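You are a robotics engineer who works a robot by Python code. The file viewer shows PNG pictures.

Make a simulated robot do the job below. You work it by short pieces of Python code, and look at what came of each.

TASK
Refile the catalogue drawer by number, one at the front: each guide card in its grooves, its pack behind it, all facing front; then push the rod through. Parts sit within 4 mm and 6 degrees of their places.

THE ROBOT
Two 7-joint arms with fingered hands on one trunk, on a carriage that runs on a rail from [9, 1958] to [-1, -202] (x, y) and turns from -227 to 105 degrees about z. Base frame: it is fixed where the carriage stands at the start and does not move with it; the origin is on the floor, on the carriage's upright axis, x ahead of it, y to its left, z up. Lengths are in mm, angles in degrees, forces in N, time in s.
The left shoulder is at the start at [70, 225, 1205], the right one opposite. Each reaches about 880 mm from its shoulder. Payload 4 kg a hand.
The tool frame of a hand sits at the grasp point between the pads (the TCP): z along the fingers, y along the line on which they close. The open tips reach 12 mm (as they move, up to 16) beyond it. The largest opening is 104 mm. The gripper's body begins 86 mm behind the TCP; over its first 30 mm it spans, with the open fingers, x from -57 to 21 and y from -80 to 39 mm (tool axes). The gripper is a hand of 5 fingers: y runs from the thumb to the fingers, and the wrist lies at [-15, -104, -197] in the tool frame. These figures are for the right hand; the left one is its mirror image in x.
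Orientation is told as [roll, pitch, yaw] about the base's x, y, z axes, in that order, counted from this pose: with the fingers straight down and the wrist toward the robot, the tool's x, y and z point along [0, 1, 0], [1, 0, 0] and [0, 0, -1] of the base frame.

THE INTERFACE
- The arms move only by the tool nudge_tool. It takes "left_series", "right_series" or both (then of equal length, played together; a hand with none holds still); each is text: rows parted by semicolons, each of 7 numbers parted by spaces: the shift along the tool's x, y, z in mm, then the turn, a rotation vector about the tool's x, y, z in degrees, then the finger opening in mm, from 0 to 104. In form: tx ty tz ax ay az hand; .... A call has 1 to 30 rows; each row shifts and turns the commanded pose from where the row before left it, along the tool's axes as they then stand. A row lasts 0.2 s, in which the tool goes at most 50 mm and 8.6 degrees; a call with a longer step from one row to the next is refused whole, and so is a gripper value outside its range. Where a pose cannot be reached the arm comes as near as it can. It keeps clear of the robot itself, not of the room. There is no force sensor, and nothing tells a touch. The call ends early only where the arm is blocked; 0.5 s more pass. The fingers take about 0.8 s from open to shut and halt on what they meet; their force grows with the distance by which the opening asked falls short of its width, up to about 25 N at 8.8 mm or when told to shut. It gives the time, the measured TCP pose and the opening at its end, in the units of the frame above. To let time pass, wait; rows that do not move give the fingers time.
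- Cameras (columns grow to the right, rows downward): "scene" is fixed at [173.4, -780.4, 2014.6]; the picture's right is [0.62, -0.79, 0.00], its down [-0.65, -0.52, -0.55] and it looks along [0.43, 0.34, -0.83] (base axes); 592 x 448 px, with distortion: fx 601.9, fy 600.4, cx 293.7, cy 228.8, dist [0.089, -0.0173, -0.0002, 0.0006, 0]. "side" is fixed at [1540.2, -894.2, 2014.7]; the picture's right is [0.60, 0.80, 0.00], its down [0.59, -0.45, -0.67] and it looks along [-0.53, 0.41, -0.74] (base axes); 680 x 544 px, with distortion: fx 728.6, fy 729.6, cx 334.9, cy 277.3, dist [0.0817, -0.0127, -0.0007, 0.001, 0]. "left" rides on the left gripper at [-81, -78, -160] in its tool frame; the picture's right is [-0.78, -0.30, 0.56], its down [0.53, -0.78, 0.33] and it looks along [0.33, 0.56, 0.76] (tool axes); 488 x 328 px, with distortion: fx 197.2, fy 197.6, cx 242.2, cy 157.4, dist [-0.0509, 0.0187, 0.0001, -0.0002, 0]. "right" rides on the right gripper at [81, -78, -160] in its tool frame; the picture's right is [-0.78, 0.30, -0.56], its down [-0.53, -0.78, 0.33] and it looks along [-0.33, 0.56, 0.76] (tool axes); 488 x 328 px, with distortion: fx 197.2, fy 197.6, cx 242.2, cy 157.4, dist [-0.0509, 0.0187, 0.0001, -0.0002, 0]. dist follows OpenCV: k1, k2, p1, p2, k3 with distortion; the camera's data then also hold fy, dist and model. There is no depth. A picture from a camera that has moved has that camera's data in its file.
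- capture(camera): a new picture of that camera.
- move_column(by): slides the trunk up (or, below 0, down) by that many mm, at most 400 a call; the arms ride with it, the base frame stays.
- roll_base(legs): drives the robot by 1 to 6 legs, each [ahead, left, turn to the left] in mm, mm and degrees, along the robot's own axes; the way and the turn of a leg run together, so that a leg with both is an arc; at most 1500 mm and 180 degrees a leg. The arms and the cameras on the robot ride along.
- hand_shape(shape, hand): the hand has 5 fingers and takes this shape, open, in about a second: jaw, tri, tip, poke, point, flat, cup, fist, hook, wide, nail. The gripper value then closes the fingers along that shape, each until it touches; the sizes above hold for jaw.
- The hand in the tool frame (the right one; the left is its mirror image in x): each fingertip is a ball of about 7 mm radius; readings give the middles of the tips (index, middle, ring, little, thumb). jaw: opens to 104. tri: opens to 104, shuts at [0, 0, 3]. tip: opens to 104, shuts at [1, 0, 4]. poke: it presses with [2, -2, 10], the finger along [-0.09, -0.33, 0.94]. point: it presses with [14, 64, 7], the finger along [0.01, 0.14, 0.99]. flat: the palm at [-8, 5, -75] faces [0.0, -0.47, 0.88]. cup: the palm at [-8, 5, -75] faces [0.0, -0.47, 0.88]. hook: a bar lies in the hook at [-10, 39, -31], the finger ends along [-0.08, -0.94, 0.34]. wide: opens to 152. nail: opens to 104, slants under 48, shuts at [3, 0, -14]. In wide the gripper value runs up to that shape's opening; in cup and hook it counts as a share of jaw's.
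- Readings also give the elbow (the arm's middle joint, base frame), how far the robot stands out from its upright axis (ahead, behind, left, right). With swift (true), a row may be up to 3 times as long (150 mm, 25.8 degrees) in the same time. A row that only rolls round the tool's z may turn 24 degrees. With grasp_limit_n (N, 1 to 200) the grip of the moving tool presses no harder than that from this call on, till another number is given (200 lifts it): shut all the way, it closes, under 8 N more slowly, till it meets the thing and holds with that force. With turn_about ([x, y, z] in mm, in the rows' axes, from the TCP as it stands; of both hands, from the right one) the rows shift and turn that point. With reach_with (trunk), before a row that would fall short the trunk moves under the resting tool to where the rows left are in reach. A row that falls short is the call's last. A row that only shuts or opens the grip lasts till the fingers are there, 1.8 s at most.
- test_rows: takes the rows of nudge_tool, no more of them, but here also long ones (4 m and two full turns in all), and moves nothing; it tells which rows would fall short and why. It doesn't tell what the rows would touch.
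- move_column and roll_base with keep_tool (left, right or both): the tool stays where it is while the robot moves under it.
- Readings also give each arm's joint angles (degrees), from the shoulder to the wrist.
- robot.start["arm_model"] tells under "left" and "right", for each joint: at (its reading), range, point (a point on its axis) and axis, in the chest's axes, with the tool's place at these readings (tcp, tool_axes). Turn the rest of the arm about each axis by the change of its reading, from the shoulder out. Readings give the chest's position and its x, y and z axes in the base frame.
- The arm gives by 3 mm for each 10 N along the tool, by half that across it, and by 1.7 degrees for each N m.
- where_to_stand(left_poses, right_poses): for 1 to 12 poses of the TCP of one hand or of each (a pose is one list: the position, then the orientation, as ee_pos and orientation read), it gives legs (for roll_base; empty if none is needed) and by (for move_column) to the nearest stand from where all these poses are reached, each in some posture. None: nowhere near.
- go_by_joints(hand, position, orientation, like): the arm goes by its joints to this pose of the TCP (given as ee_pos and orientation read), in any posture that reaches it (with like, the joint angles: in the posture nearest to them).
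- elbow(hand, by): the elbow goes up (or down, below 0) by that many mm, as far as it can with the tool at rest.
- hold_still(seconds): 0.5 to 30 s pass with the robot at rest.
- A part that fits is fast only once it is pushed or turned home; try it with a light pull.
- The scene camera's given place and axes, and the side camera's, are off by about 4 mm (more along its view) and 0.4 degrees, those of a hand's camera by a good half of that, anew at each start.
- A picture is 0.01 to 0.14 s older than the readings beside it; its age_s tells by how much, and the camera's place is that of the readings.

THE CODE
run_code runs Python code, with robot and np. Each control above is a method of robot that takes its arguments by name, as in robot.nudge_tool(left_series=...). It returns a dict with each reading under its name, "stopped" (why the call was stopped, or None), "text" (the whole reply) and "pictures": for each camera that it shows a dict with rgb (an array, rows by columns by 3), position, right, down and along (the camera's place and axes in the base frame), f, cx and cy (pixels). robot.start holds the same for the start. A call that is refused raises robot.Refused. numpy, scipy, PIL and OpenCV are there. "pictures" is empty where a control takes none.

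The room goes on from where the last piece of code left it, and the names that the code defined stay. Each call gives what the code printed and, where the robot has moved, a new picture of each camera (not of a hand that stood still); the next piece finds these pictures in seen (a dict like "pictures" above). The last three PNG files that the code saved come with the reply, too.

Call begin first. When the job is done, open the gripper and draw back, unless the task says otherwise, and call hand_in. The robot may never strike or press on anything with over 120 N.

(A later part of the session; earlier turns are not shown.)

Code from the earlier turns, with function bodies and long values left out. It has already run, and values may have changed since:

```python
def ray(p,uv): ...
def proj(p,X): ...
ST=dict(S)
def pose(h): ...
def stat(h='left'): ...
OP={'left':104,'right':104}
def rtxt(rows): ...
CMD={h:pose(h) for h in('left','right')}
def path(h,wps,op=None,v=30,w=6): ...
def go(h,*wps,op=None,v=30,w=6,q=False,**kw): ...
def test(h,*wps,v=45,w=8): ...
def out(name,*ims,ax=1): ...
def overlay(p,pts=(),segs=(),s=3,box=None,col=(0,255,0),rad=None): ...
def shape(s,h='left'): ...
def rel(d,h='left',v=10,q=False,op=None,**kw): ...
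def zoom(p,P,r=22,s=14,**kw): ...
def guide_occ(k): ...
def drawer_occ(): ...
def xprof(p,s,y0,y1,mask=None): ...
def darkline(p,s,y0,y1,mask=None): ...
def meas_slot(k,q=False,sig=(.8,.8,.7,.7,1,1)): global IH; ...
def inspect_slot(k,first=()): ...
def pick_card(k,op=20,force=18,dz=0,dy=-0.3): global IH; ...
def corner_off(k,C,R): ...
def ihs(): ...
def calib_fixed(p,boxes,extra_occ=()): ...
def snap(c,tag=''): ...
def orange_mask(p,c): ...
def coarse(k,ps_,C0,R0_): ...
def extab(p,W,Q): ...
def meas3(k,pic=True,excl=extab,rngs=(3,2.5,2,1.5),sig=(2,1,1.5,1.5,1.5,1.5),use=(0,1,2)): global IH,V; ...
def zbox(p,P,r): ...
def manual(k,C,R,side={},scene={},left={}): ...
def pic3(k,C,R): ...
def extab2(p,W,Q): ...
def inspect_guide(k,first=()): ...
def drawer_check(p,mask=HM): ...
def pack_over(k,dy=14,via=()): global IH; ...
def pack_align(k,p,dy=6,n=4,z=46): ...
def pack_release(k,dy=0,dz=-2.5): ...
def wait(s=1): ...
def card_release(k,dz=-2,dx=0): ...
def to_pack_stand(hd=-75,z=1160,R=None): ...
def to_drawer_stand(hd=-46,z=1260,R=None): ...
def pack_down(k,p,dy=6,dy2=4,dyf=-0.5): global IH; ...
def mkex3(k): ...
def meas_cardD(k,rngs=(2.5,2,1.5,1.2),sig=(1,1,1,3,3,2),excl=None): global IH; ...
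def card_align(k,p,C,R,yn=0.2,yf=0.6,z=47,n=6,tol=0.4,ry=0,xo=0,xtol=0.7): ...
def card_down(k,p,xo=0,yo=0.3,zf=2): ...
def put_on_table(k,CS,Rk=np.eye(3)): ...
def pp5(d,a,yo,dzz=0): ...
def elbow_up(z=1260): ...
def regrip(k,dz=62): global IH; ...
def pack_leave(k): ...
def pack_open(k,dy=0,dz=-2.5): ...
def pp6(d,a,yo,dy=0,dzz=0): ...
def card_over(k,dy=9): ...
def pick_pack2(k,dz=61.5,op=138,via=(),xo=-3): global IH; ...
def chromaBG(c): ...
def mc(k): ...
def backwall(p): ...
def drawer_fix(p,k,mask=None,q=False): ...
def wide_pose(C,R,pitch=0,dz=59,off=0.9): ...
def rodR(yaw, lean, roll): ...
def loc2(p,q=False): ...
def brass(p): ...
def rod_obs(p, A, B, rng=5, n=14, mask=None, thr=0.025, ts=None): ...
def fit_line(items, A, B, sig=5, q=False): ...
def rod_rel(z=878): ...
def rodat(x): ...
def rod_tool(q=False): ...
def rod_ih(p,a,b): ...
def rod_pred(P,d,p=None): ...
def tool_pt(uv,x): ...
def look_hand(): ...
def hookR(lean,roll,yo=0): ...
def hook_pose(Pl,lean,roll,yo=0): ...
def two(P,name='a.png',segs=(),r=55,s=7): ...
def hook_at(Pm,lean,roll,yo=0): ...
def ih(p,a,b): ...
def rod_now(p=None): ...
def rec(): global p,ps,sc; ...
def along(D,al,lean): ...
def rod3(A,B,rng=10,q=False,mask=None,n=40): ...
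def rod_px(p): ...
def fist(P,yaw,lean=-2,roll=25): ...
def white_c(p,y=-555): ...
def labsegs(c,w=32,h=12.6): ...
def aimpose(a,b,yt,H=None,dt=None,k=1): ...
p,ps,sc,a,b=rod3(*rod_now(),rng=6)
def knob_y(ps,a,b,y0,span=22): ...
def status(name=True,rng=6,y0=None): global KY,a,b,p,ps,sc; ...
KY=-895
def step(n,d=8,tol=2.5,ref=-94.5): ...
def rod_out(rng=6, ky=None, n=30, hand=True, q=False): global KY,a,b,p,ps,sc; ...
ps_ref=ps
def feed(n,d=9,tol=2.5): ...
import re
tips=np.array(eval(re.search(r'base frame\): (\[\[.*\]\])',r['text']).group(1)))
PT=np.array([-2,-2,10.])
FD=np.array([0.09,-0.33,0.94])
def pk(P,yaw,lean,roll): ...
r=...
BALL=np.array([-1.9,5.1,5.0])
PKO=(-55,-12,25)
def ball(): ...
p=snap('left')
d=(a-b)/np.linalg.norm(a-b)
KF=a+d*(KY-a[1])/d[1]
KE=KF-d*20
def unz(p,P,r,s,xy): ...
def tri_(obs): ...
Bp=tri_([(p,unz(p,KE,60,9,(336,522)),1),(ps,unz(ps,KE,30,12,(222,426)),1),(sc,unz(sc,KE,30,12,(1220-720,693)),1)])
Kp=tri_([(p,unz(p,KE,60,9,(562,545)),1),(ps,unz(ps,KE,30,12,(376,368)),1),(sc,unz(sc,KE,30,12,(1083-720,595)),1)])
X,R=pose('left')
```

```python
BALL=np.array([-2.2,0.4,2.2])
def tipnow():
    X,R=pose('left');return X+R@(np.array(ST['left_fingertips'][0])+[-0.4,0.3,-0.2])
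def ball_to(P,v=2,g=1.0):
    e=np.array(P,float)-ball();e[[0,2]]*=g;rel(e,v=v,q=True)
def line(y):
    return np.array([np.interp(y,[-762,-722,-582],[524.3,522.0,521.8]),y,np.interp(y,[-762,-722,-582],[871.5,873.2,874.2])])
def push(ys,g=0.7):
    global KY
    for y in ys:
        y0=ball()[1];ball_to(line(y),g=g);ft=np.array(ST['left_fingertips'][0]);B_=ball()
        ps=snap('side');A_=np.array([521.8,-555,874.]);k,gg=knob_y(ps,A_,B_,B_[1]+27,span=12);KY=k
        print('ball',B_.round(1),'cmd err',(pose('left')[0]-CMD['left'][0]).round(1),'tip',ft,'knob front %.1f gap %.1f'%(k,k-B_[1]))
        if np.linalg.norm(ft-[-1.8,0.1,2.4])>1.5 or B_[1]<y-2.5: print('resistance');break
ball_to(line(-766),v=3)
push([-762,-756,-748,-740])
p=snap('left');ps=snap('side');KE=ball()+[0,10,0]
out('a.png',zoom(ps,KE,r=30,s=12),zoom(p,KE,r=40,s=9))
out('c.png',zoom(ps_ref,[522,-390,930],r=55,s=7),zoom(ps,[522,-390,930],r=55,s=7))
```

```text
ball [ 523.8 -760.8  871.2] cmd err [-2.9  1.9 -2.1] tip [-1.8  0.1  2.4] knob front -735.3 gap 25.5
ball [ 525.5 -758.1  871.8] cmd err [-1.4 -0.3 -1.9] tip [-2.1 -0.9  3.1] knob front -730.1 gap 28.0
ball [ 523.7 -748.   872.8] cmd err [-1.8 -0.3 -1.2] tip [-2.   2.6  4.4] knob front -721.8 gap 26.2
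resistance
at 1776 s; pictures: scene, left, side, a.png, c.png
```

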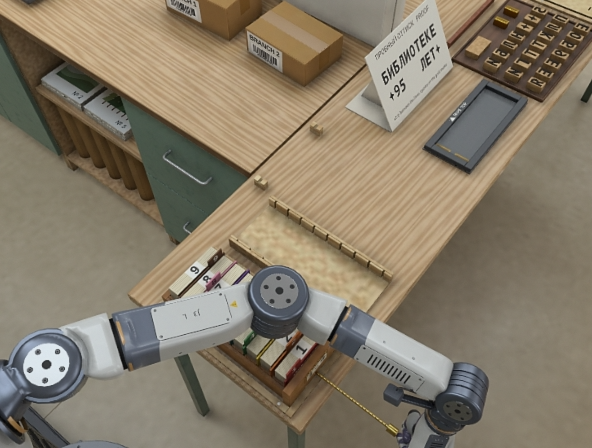

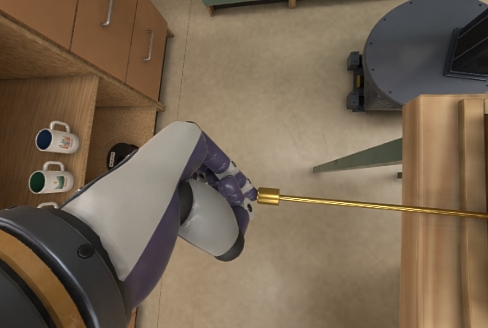

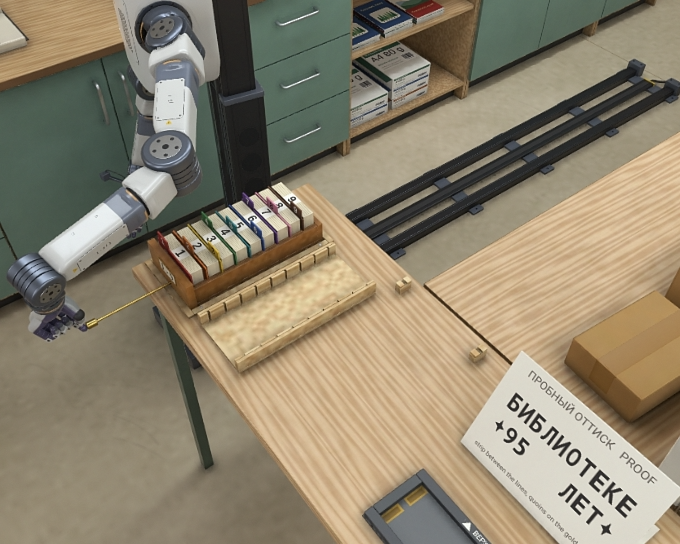

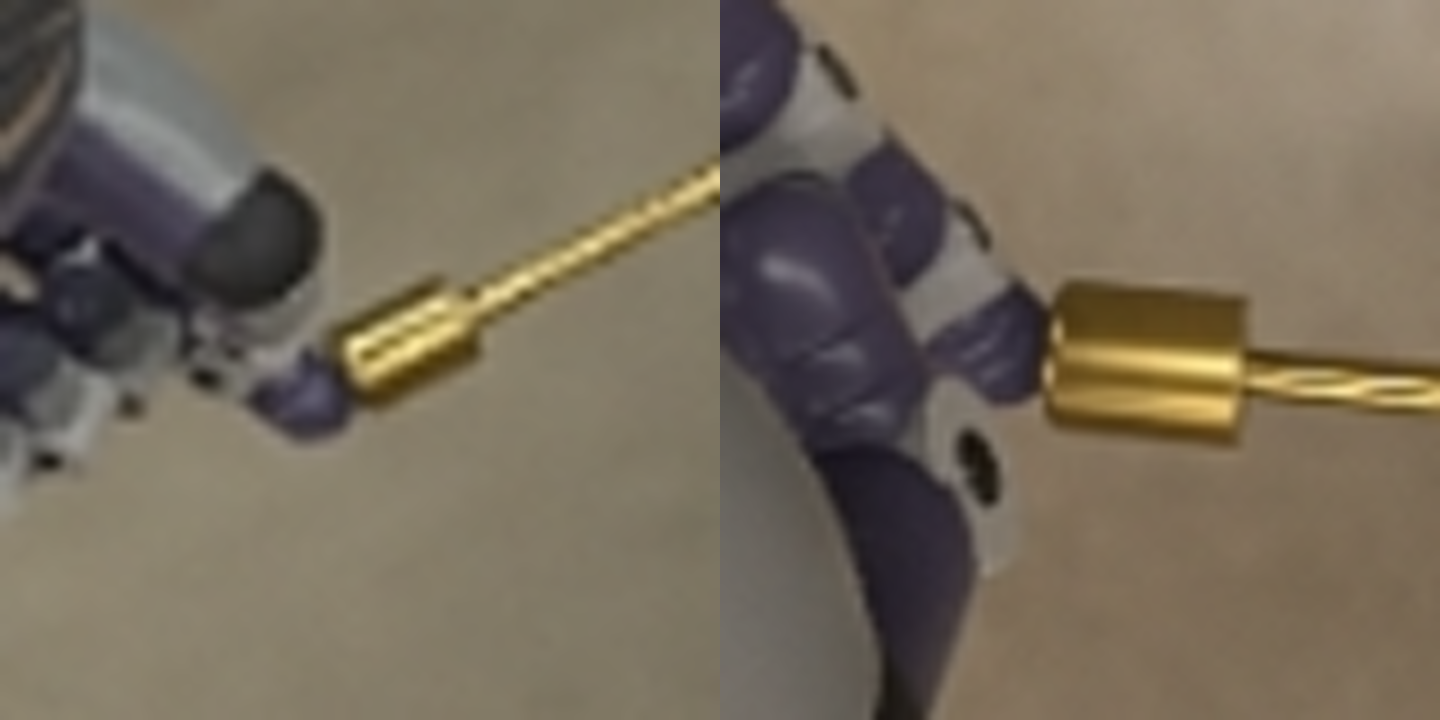

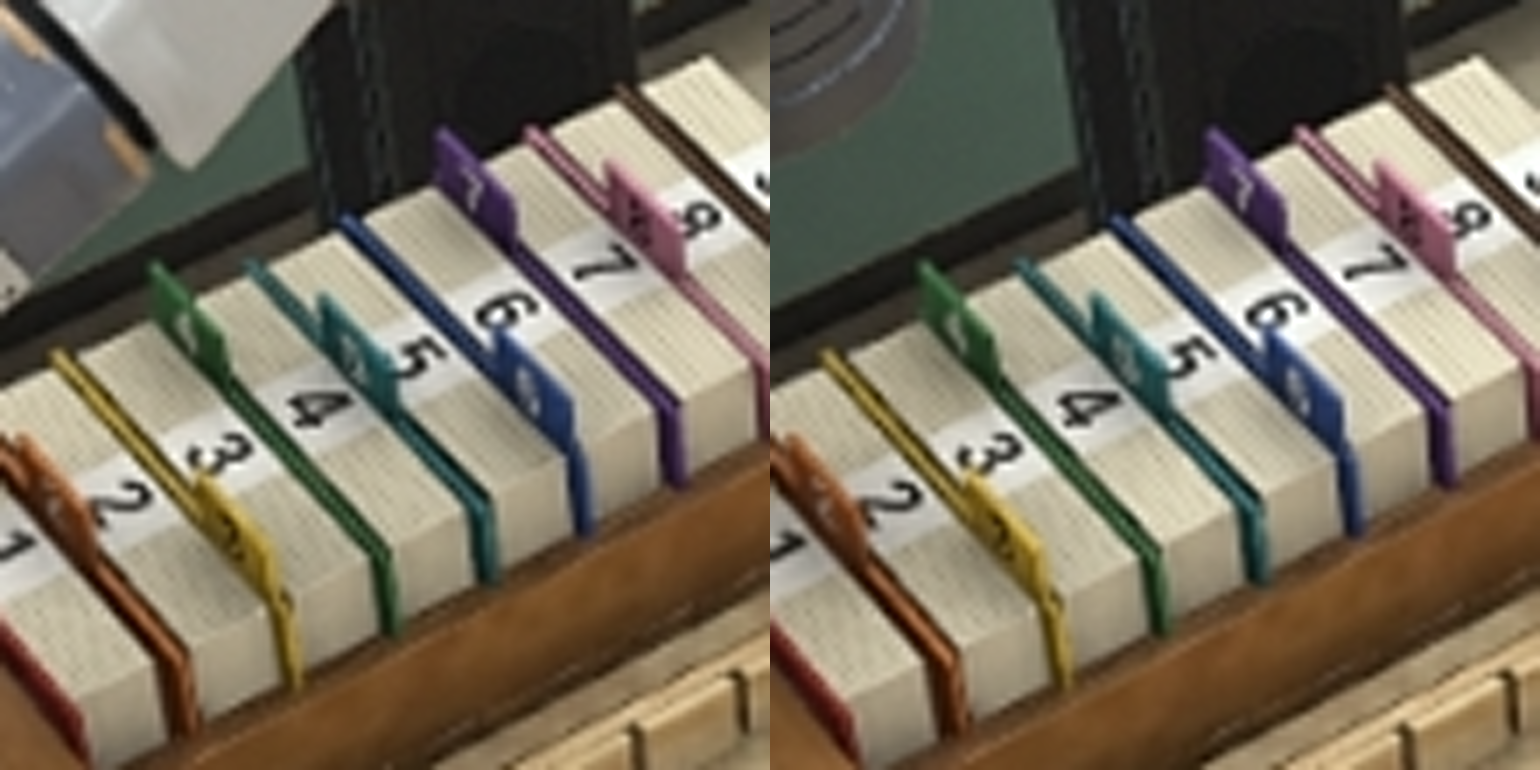

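```python
def knob_px(p):
    I=p['rgb'].astype(float)[180:218,245:300];m=(I[...,0]-I[...,2])/(I.sum(2)+1)>0.235
    col=m.sum(0);xs=np.where(col>=10)[0]
    if len(xs)==0: return np.array([np.nan]*3)
    yy,xx=np.where(m[:,xs[0]:xs[0]+15]);return np.array([xs[0]+245,xs[-1]+245,(yy.mean()+180).round(1)])
def push(ys,g=0.6):
    global KY,p,ps
    for y in ys:
        ball_to(line(y),g=g);B_=ball()
        ps=snap('side');p=snap('left');A_=np.array([521.8,-555,874.]);k,gg=knob_y(ps,A_,B_,B_[1]+27,span=12);KY=k;kp=knob_px(p)
        print('ball',B_.round(1),'cmd err',(pose('left')[0]-CMD['left'][0]).round(1),'knob px',kp,'knob front %.1f gap %.1f'%(k,k-B_[1]))
        if k-B_[1]<23.8 or B_[1]<y-3 or kp[0]<KP0[0]-1.5 or abs(kp[2]-KP0[2])>4.5: print('resistance or drift');break
KP0=knob_px(p);print(KP0)
push(np.arange(-740,-683,8))
KE=ball()+[0,10,0]
out('a.png',zoom(ps,KE,r=30,s=12),zoom(p,KE,r=40,s=9))
out('c.png',zoom(ps_ref,[522,-350,930],r=55,s=7),zoom(ps,[522,-350,930],r=55,s=7))
```

```text
[259.  277.  195.5]
ball [ 523.7 -739.3  872.1] cmd err [-1.4  0.3 -1.7] knob px [259.  278.  196.7] knob front -712.3 gap 27.0
ball [ 522.6 -732.2  872.4] cmd err [-1.9  0.1 -1.8] knob px [259.  278.  196.9] knob front -705.0 gap 27.2
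ball [ 522.8 -723.6  872.4] cmd err [-1.4  0.5 -2.2] knob px [259.  278.  196.9] knob front -697.4 gap 26.2
ball [ 521.4 -715.9  874. ] cmd err [-2.3  0.5 -1.2] knob px [260.  279.  196.7] knob front -688.7 gap 27.2
ball [ 521.3 -708.5  872.6] cmd err [-2.8  0.  -2.2] knob px [259.  278.  196.8] knob front -681.3 gap 27.2
ball [ 523.2 -699.3  872.6] cmd err [-1.3  0.7 -2.6] knob px [260.  278.  196.7] knob front -671.8 gap 27.5
ball [ 521.8 -692.6  874.2] cmd err [-1.9  0.  -1.5] knob px [260.  278.  196.8] knob front -666.4 gap 26.2
ball [ 520.6 -684.   871.9] cmd err [-3.3  0.  -3.4] knob px [259. 278. 197.] knob front -656.5 gap 27.5
at 1786 s; pictures: scene, left, side, a.png, c.png
```

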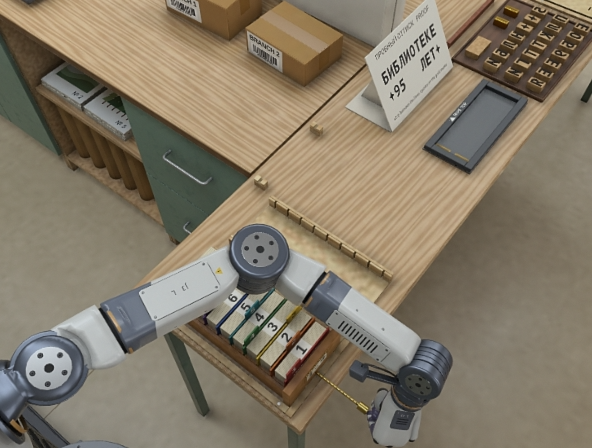

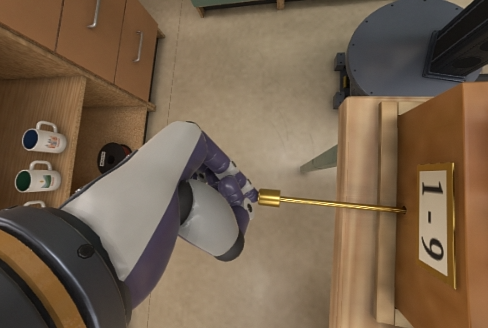

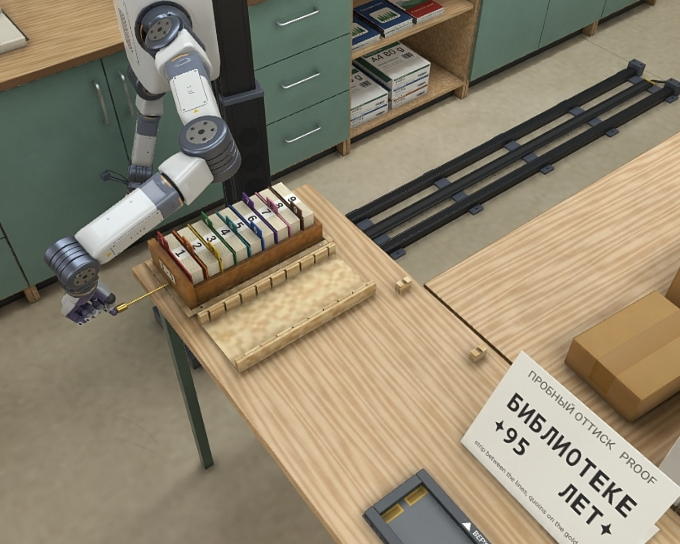

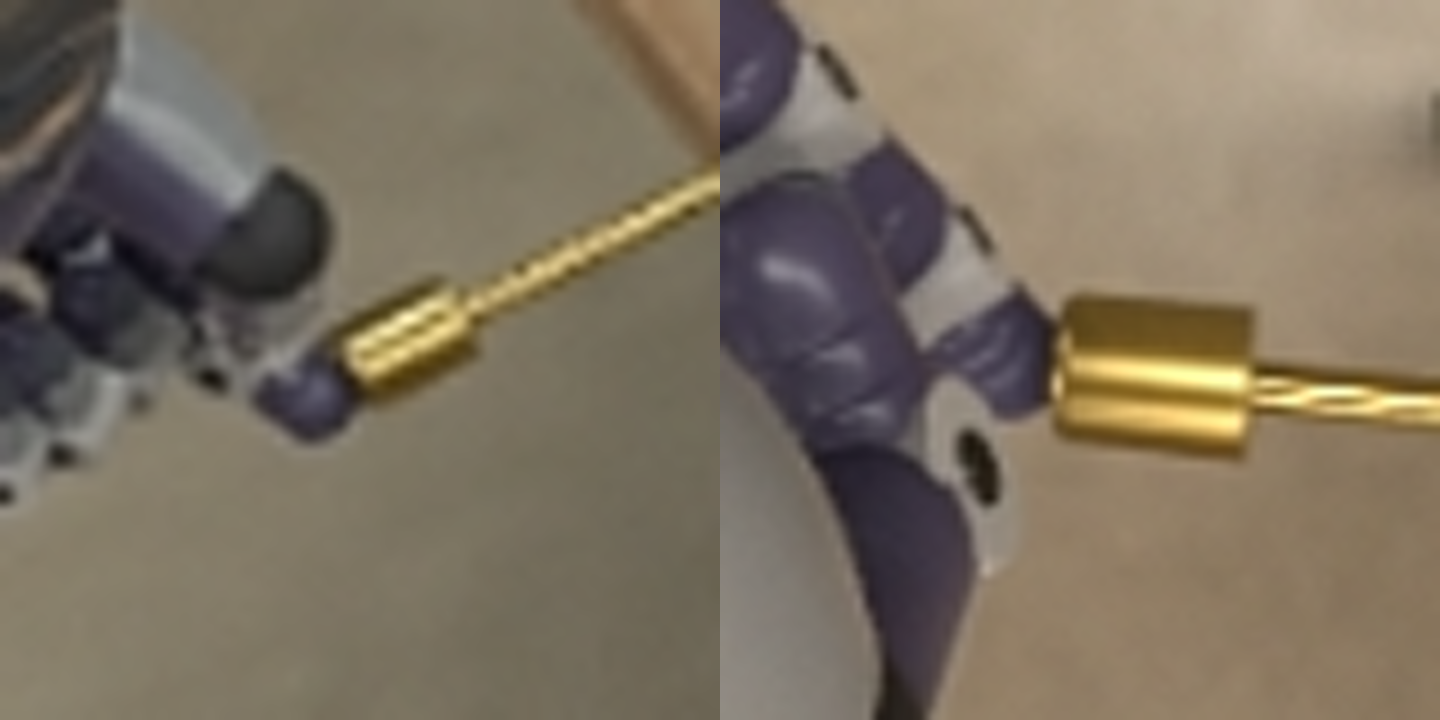

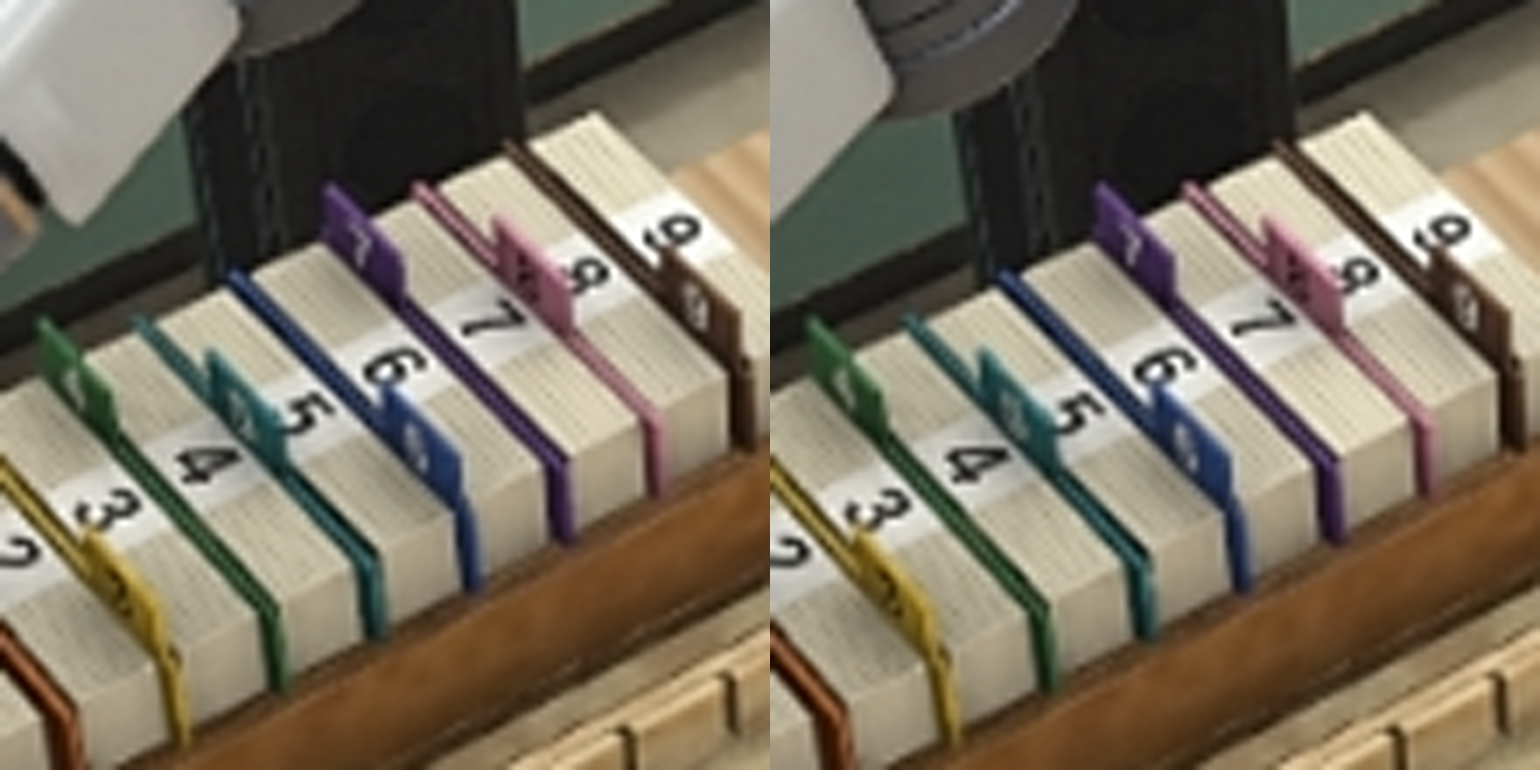

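```python
push(np.arange(-676,-611,8))
KE=ball()+[0,20,0]
sc=snap('scene')
out('a.png',zoom(ps,KE+[0,0,30],r=50,s=8),zoom(p,KE,r=100,s=4))
out('c.png',zoom(ps_ref,[522,-290,930],r=55,s=7),zoom(ps,[522,-290,930],r=55,s=7))
stat()
```

```text
ball [ 522.4 -676.6  874.5] cmd err [-2.3 -0.6 -1.8] knob px [260.  278.  196.9] knob front -647.9 gap 28.8
ball [ 521.8 -665.7  873. ] cmd err [-2.6  1.6 -2.8] knob px [259.  278.  196.9] knob front -640.2 gap 25.5
ball [ 522.1 -661.2  874.1] cmd err [-2.4  0.4 -2.1] knob px [260.  278.  196.9] knob front -633.2 gap 28.0
ball [ 522.3 -651.1  872.8] cmd err [-2.1  1.3 -3.2] knob px [259. 278. 197.] knob front -625.6 gap 25.5
ball [ 521.1 -643.7  872.7] cmd err [-3.1  1.5 -3.9] knob px [260. 279. 197.] knob front -618.0 gap 25.8
ball [ 523.1 -637.1  875.1] cmd err [-1.6  0.4 -2.2] knob px [260.  279.  196.6] knob front -610.6 gap 26.5
ball [ 521.5 -627.5  873.6] cmd err [-2.5  0.9 -2.9] knob px [260. 278. 197.] knob front -601.5 gap 26.0
ball [ 521.3 -620.5  874.8] cmd err [-2.9  0.3 -2. ] knob px [260. 279. 197.] knob front -593.3 gap 27.2
ball [ 522.4 -611.8  875.2] cmd err [-2.2  0.5 -1.1] knob px [260.  280.  196.9] knob front -584.1 gap 27.8
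left t=1797 [ 523.4 -614.3  876.8] [ -13.8   24.1 -150.8] open 0.0 q [ 57.  98. -78.  86. 114. -74. -60.] elb [ 542. -354. 1200.] base [2.8, -194.8, -101.4] chest z 1179.5
at 1797 s; pictures: scene, left, side, a.png, c.png
```

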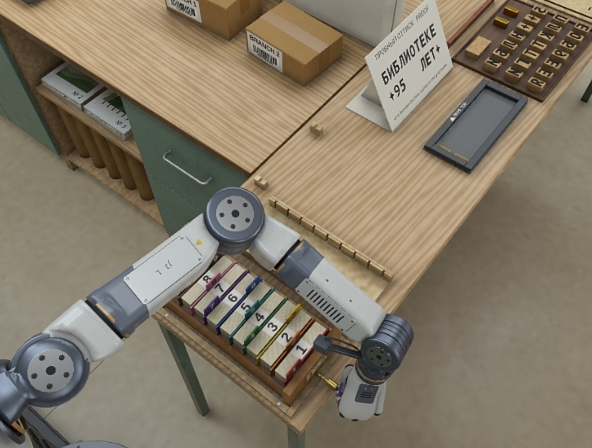

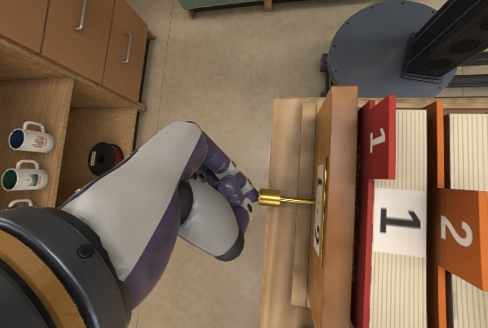

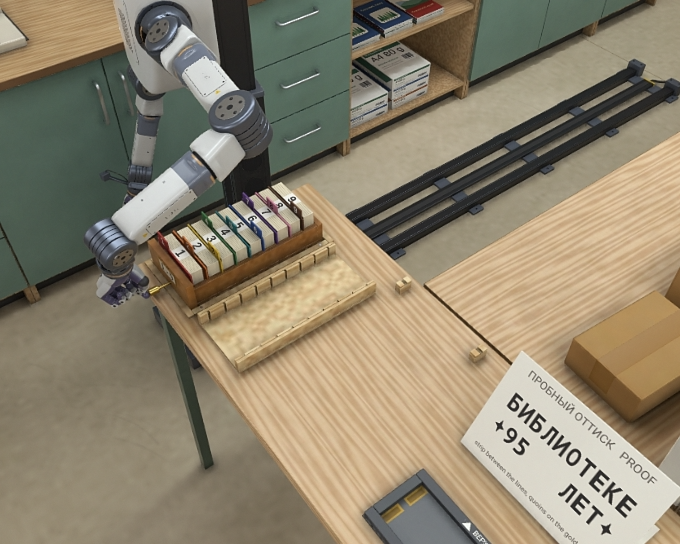

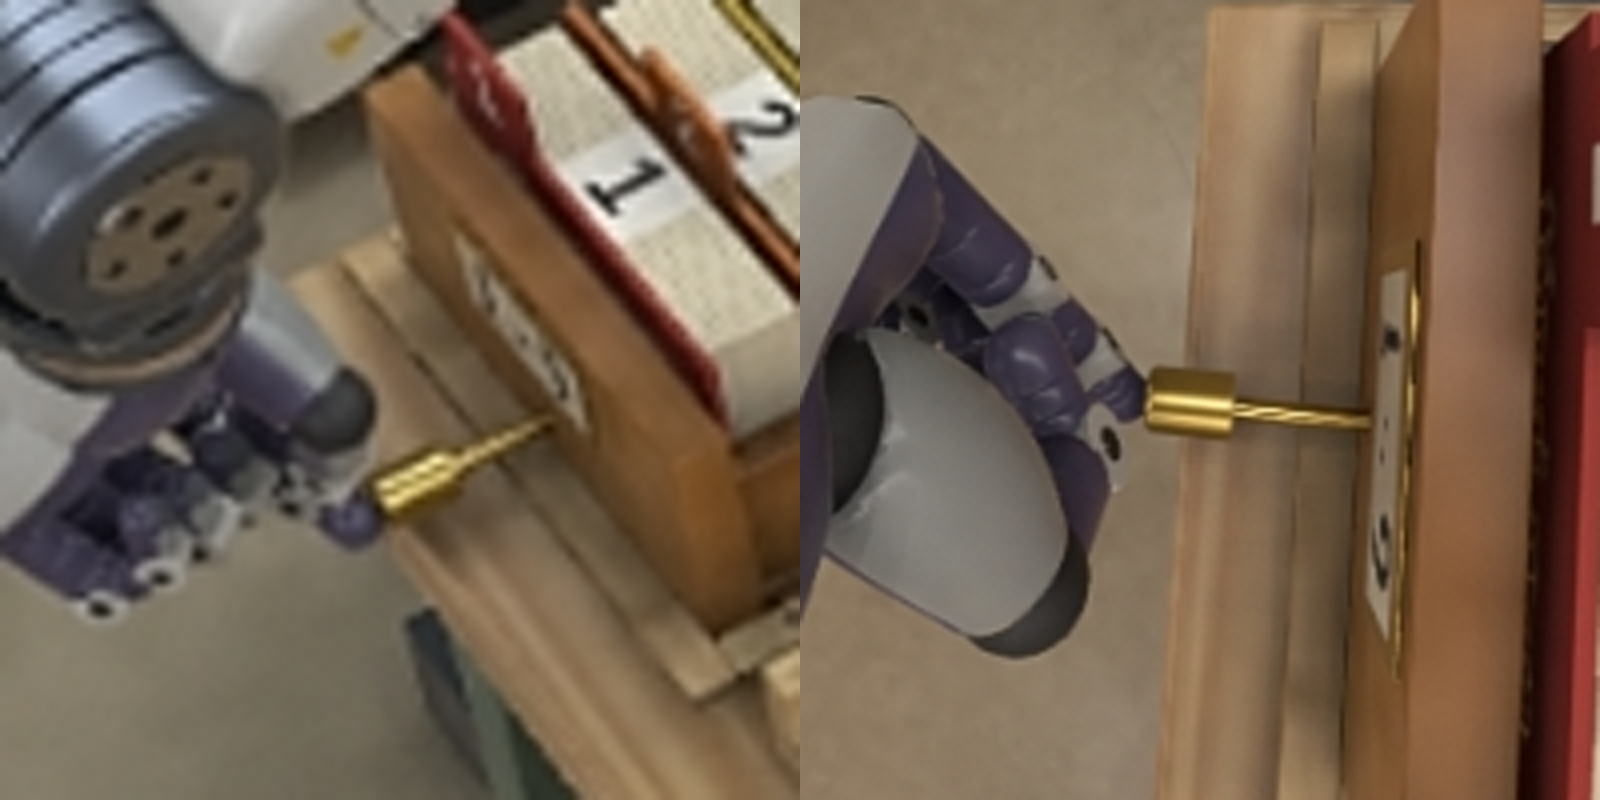

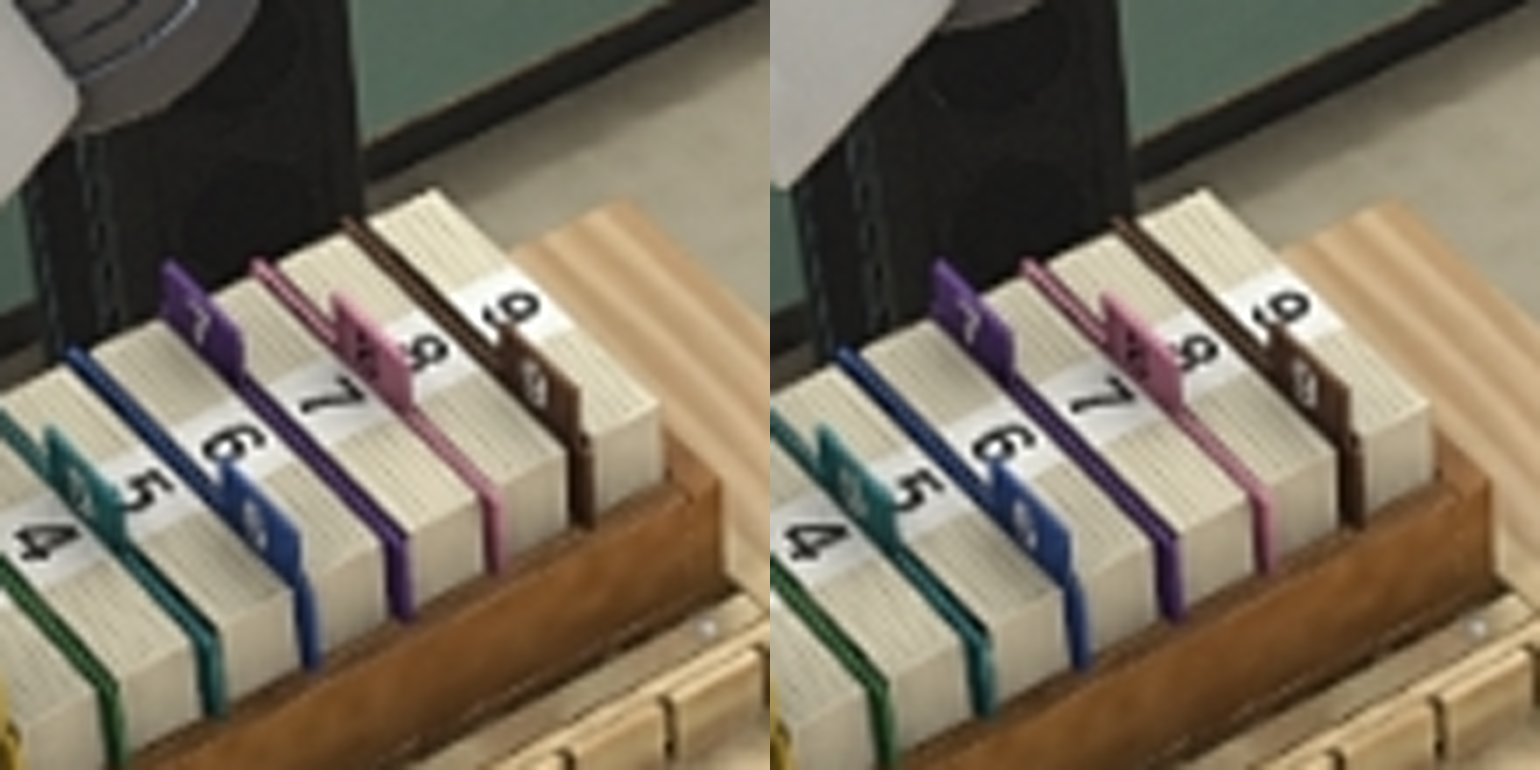

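```python
def push2(ys,g=0.6):
    global p,ps
    for y in ys:
        ball_to(line(y),g=g,v=1.5);B_=ball()
        p=snap('left');print('ball',B_.round(1),'cmd err',(pose('left')[0]-CMD['left'][0]).round(1),'tip',ST['left_fingertips'][0])
        if B_[1]<y-3: print('resistance');break
push2([-606,-601,-596,-591])
ps=snap('side')
KE=ball()+[0,20,0]
out('a.png',zoom(ps,KE,r=25,s=14),overlay(p,s=14,box=(245,172,300,222)))
out('c.png',zoom(ps_ref,[522,-290,930],r=55,s=7),zoom(ps,[522,-290,930],r=55,s=7))
```

```text
ball [ 522.2 -606.1  872.8] cmd err [-2.   0.4 -2.8] tip [-2.0, -0.4, 2.4]
ball [ 520.9 -601.1  873.7] cmd err [-3.1  0.2 -2.7] tip [-2.0, -0.4, 2.4]
ball [ 522.1 -595.2  875.5] cmd err [-2.5  1.  -1.2] tip [-2.0, -0.4, 2.4]
ball [ 521.9 -592.7  873.2] cmd err [-2.6 -0.7 -2.7] tip [-2.0, -0.4, 2.4]
at 1801 s; pictures: scene, left, side, a.png, c.png
```

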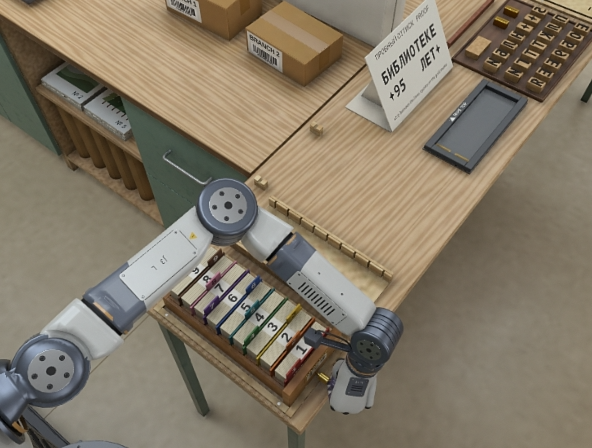

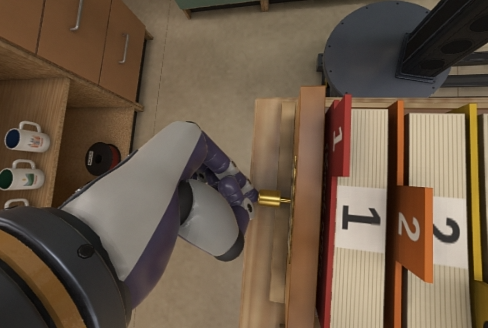

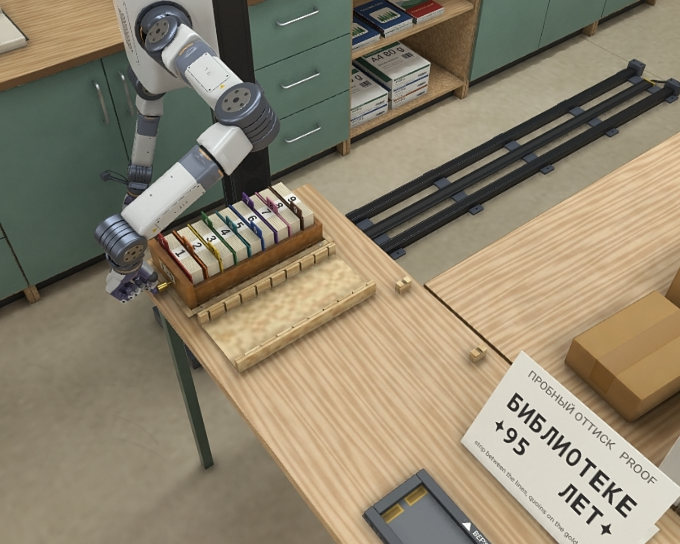

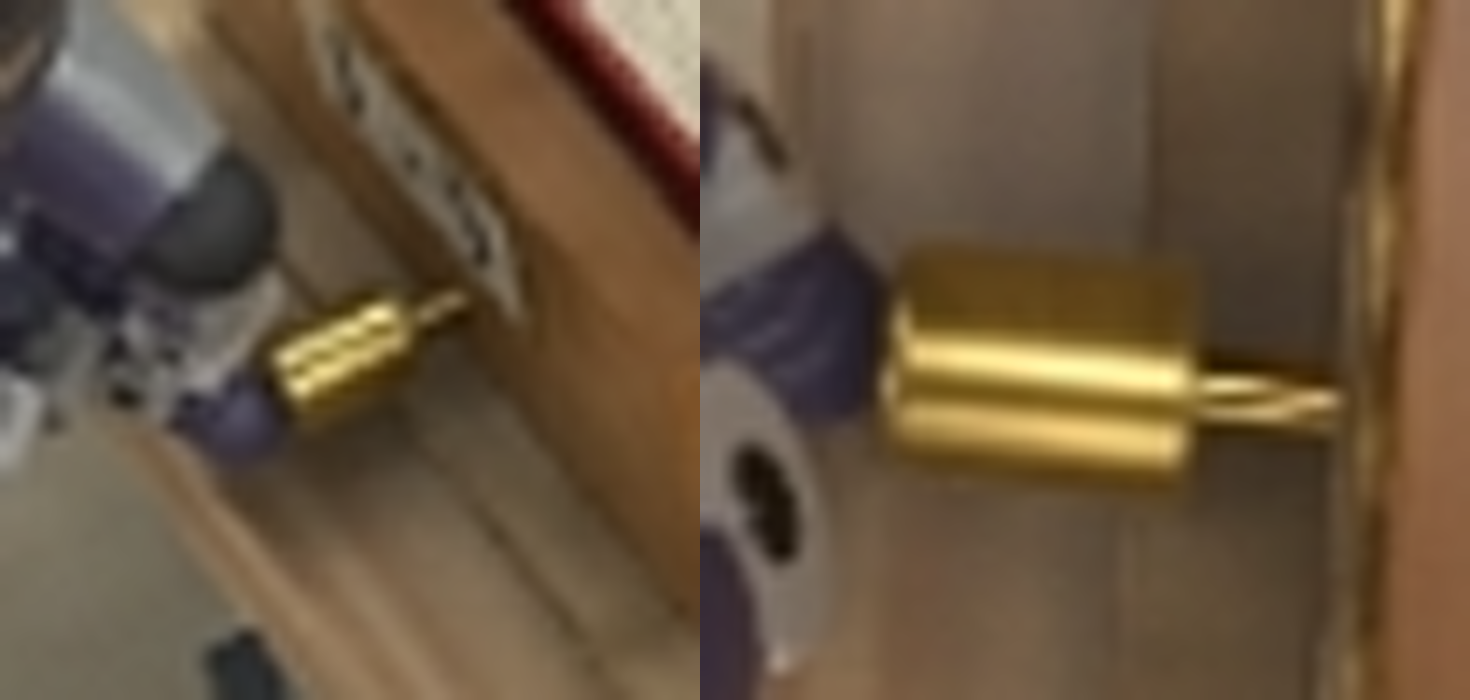

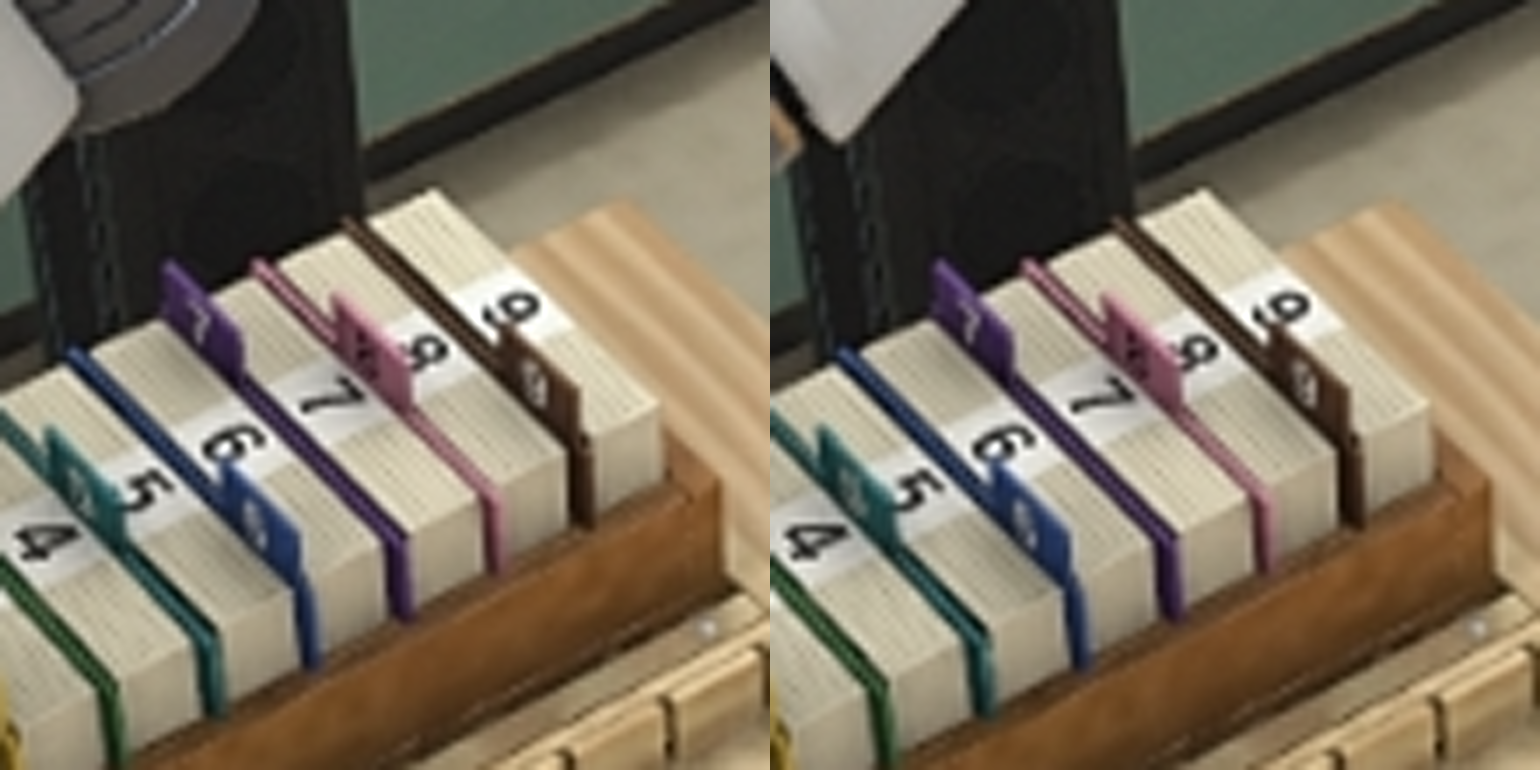

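```python
push2([-588.5,-585])
ps=snap('side')
KE=ball()+[0,20,0]
out('a.png',zoom(ps,KE,r=25,s=14),overlay(p,s=14,box=(245,172,300,222)))
out('c.png',zoom(ps_ref,[522,-290,930],r=55,s=7),zoom(ps,[522,-290,930],r=55,s=7))
```

```text
ball [ 521.  -586.8  873.6] cmd err [-3.4  0.9 -2.9] tip [-2.0, -0.4, 2.4]
ball [ 522.9 -585.8  874.3] cmd err [-2.   0.1 -2.5] tip [-2.0, -0.4, 2.4]
at 1803 s; pictures: scene, left, side, a.png, c.png
```

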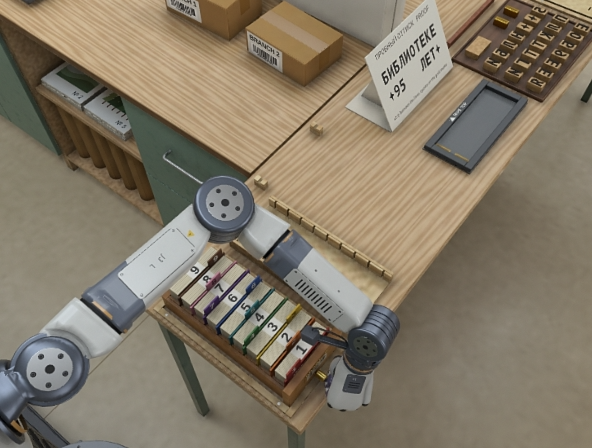

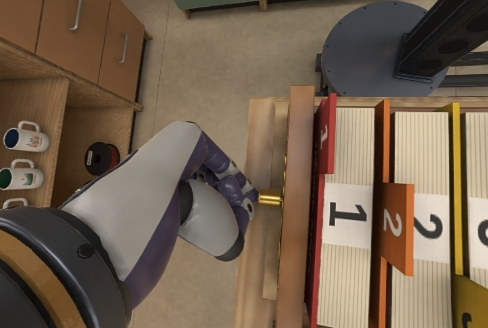

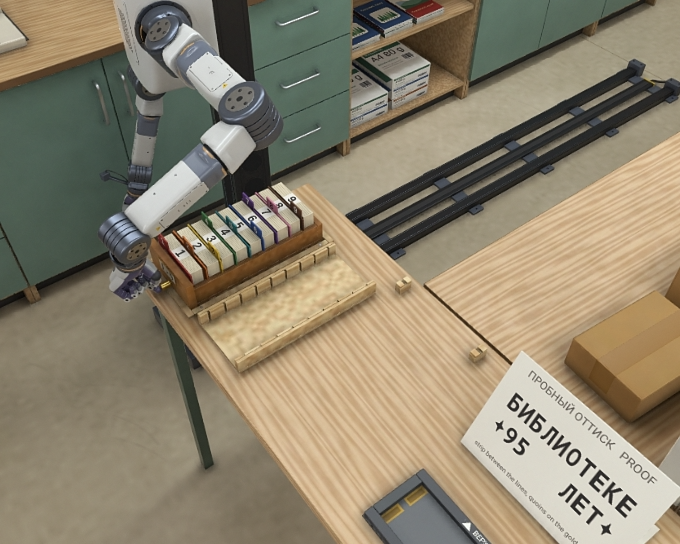

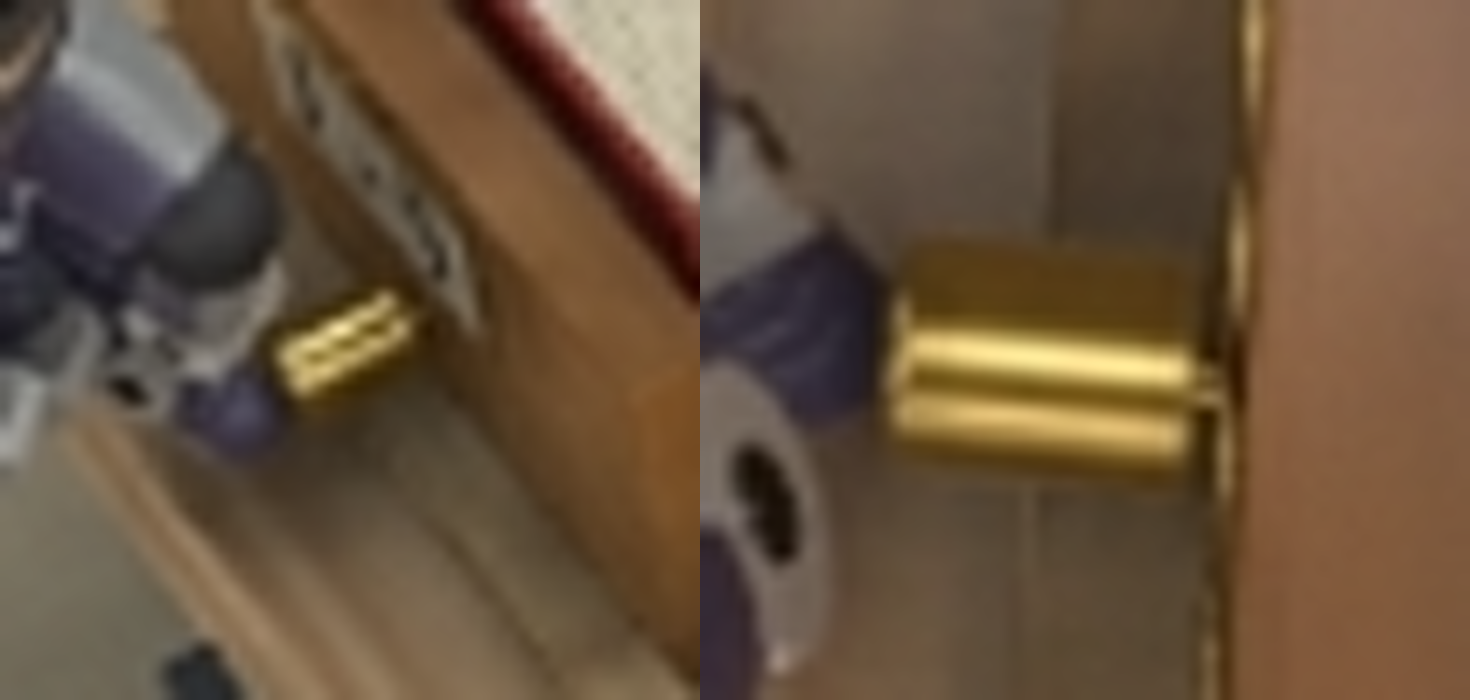

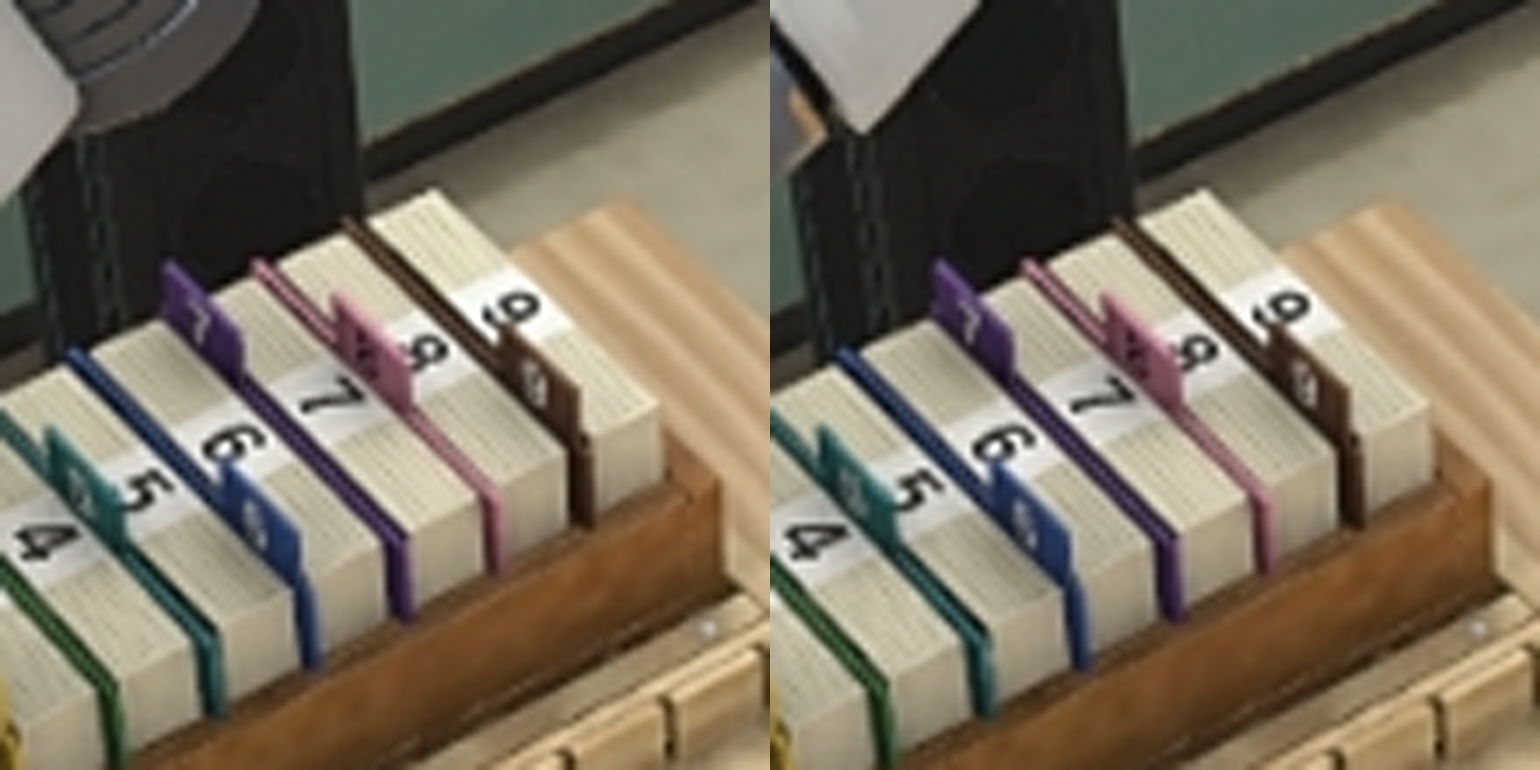

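```python
ims=[]
for y in (-583,-581):
    push2([y]);ims.append(overlay(p,s=12,box=(235,172,300,222)))
ps=snap('side')
KE=ball()+[0,20,0]
out('a.png',*ims)
out('b.png',zoom(ps,KE,r=25,s=14))
out('c.png',zoom(ps_ref,[522,-290,930],r=55,s=7),zoom(ps,[522,-290,930],r=55,s=7))
```

```text
ball [ 520.9 -583.6  874. ] cmd err [-3.4 -0.5 -2.8] tip [-2.0, -0.4, 2.4]
ball [ 521.5 -581.5  874.5] cmd err [-3.4 -1.1 -2.4] tip [-2.4, 1.2, 2.8]
at 1804 s; pictures: scene, left, side, a.png, b.png, c.png
```

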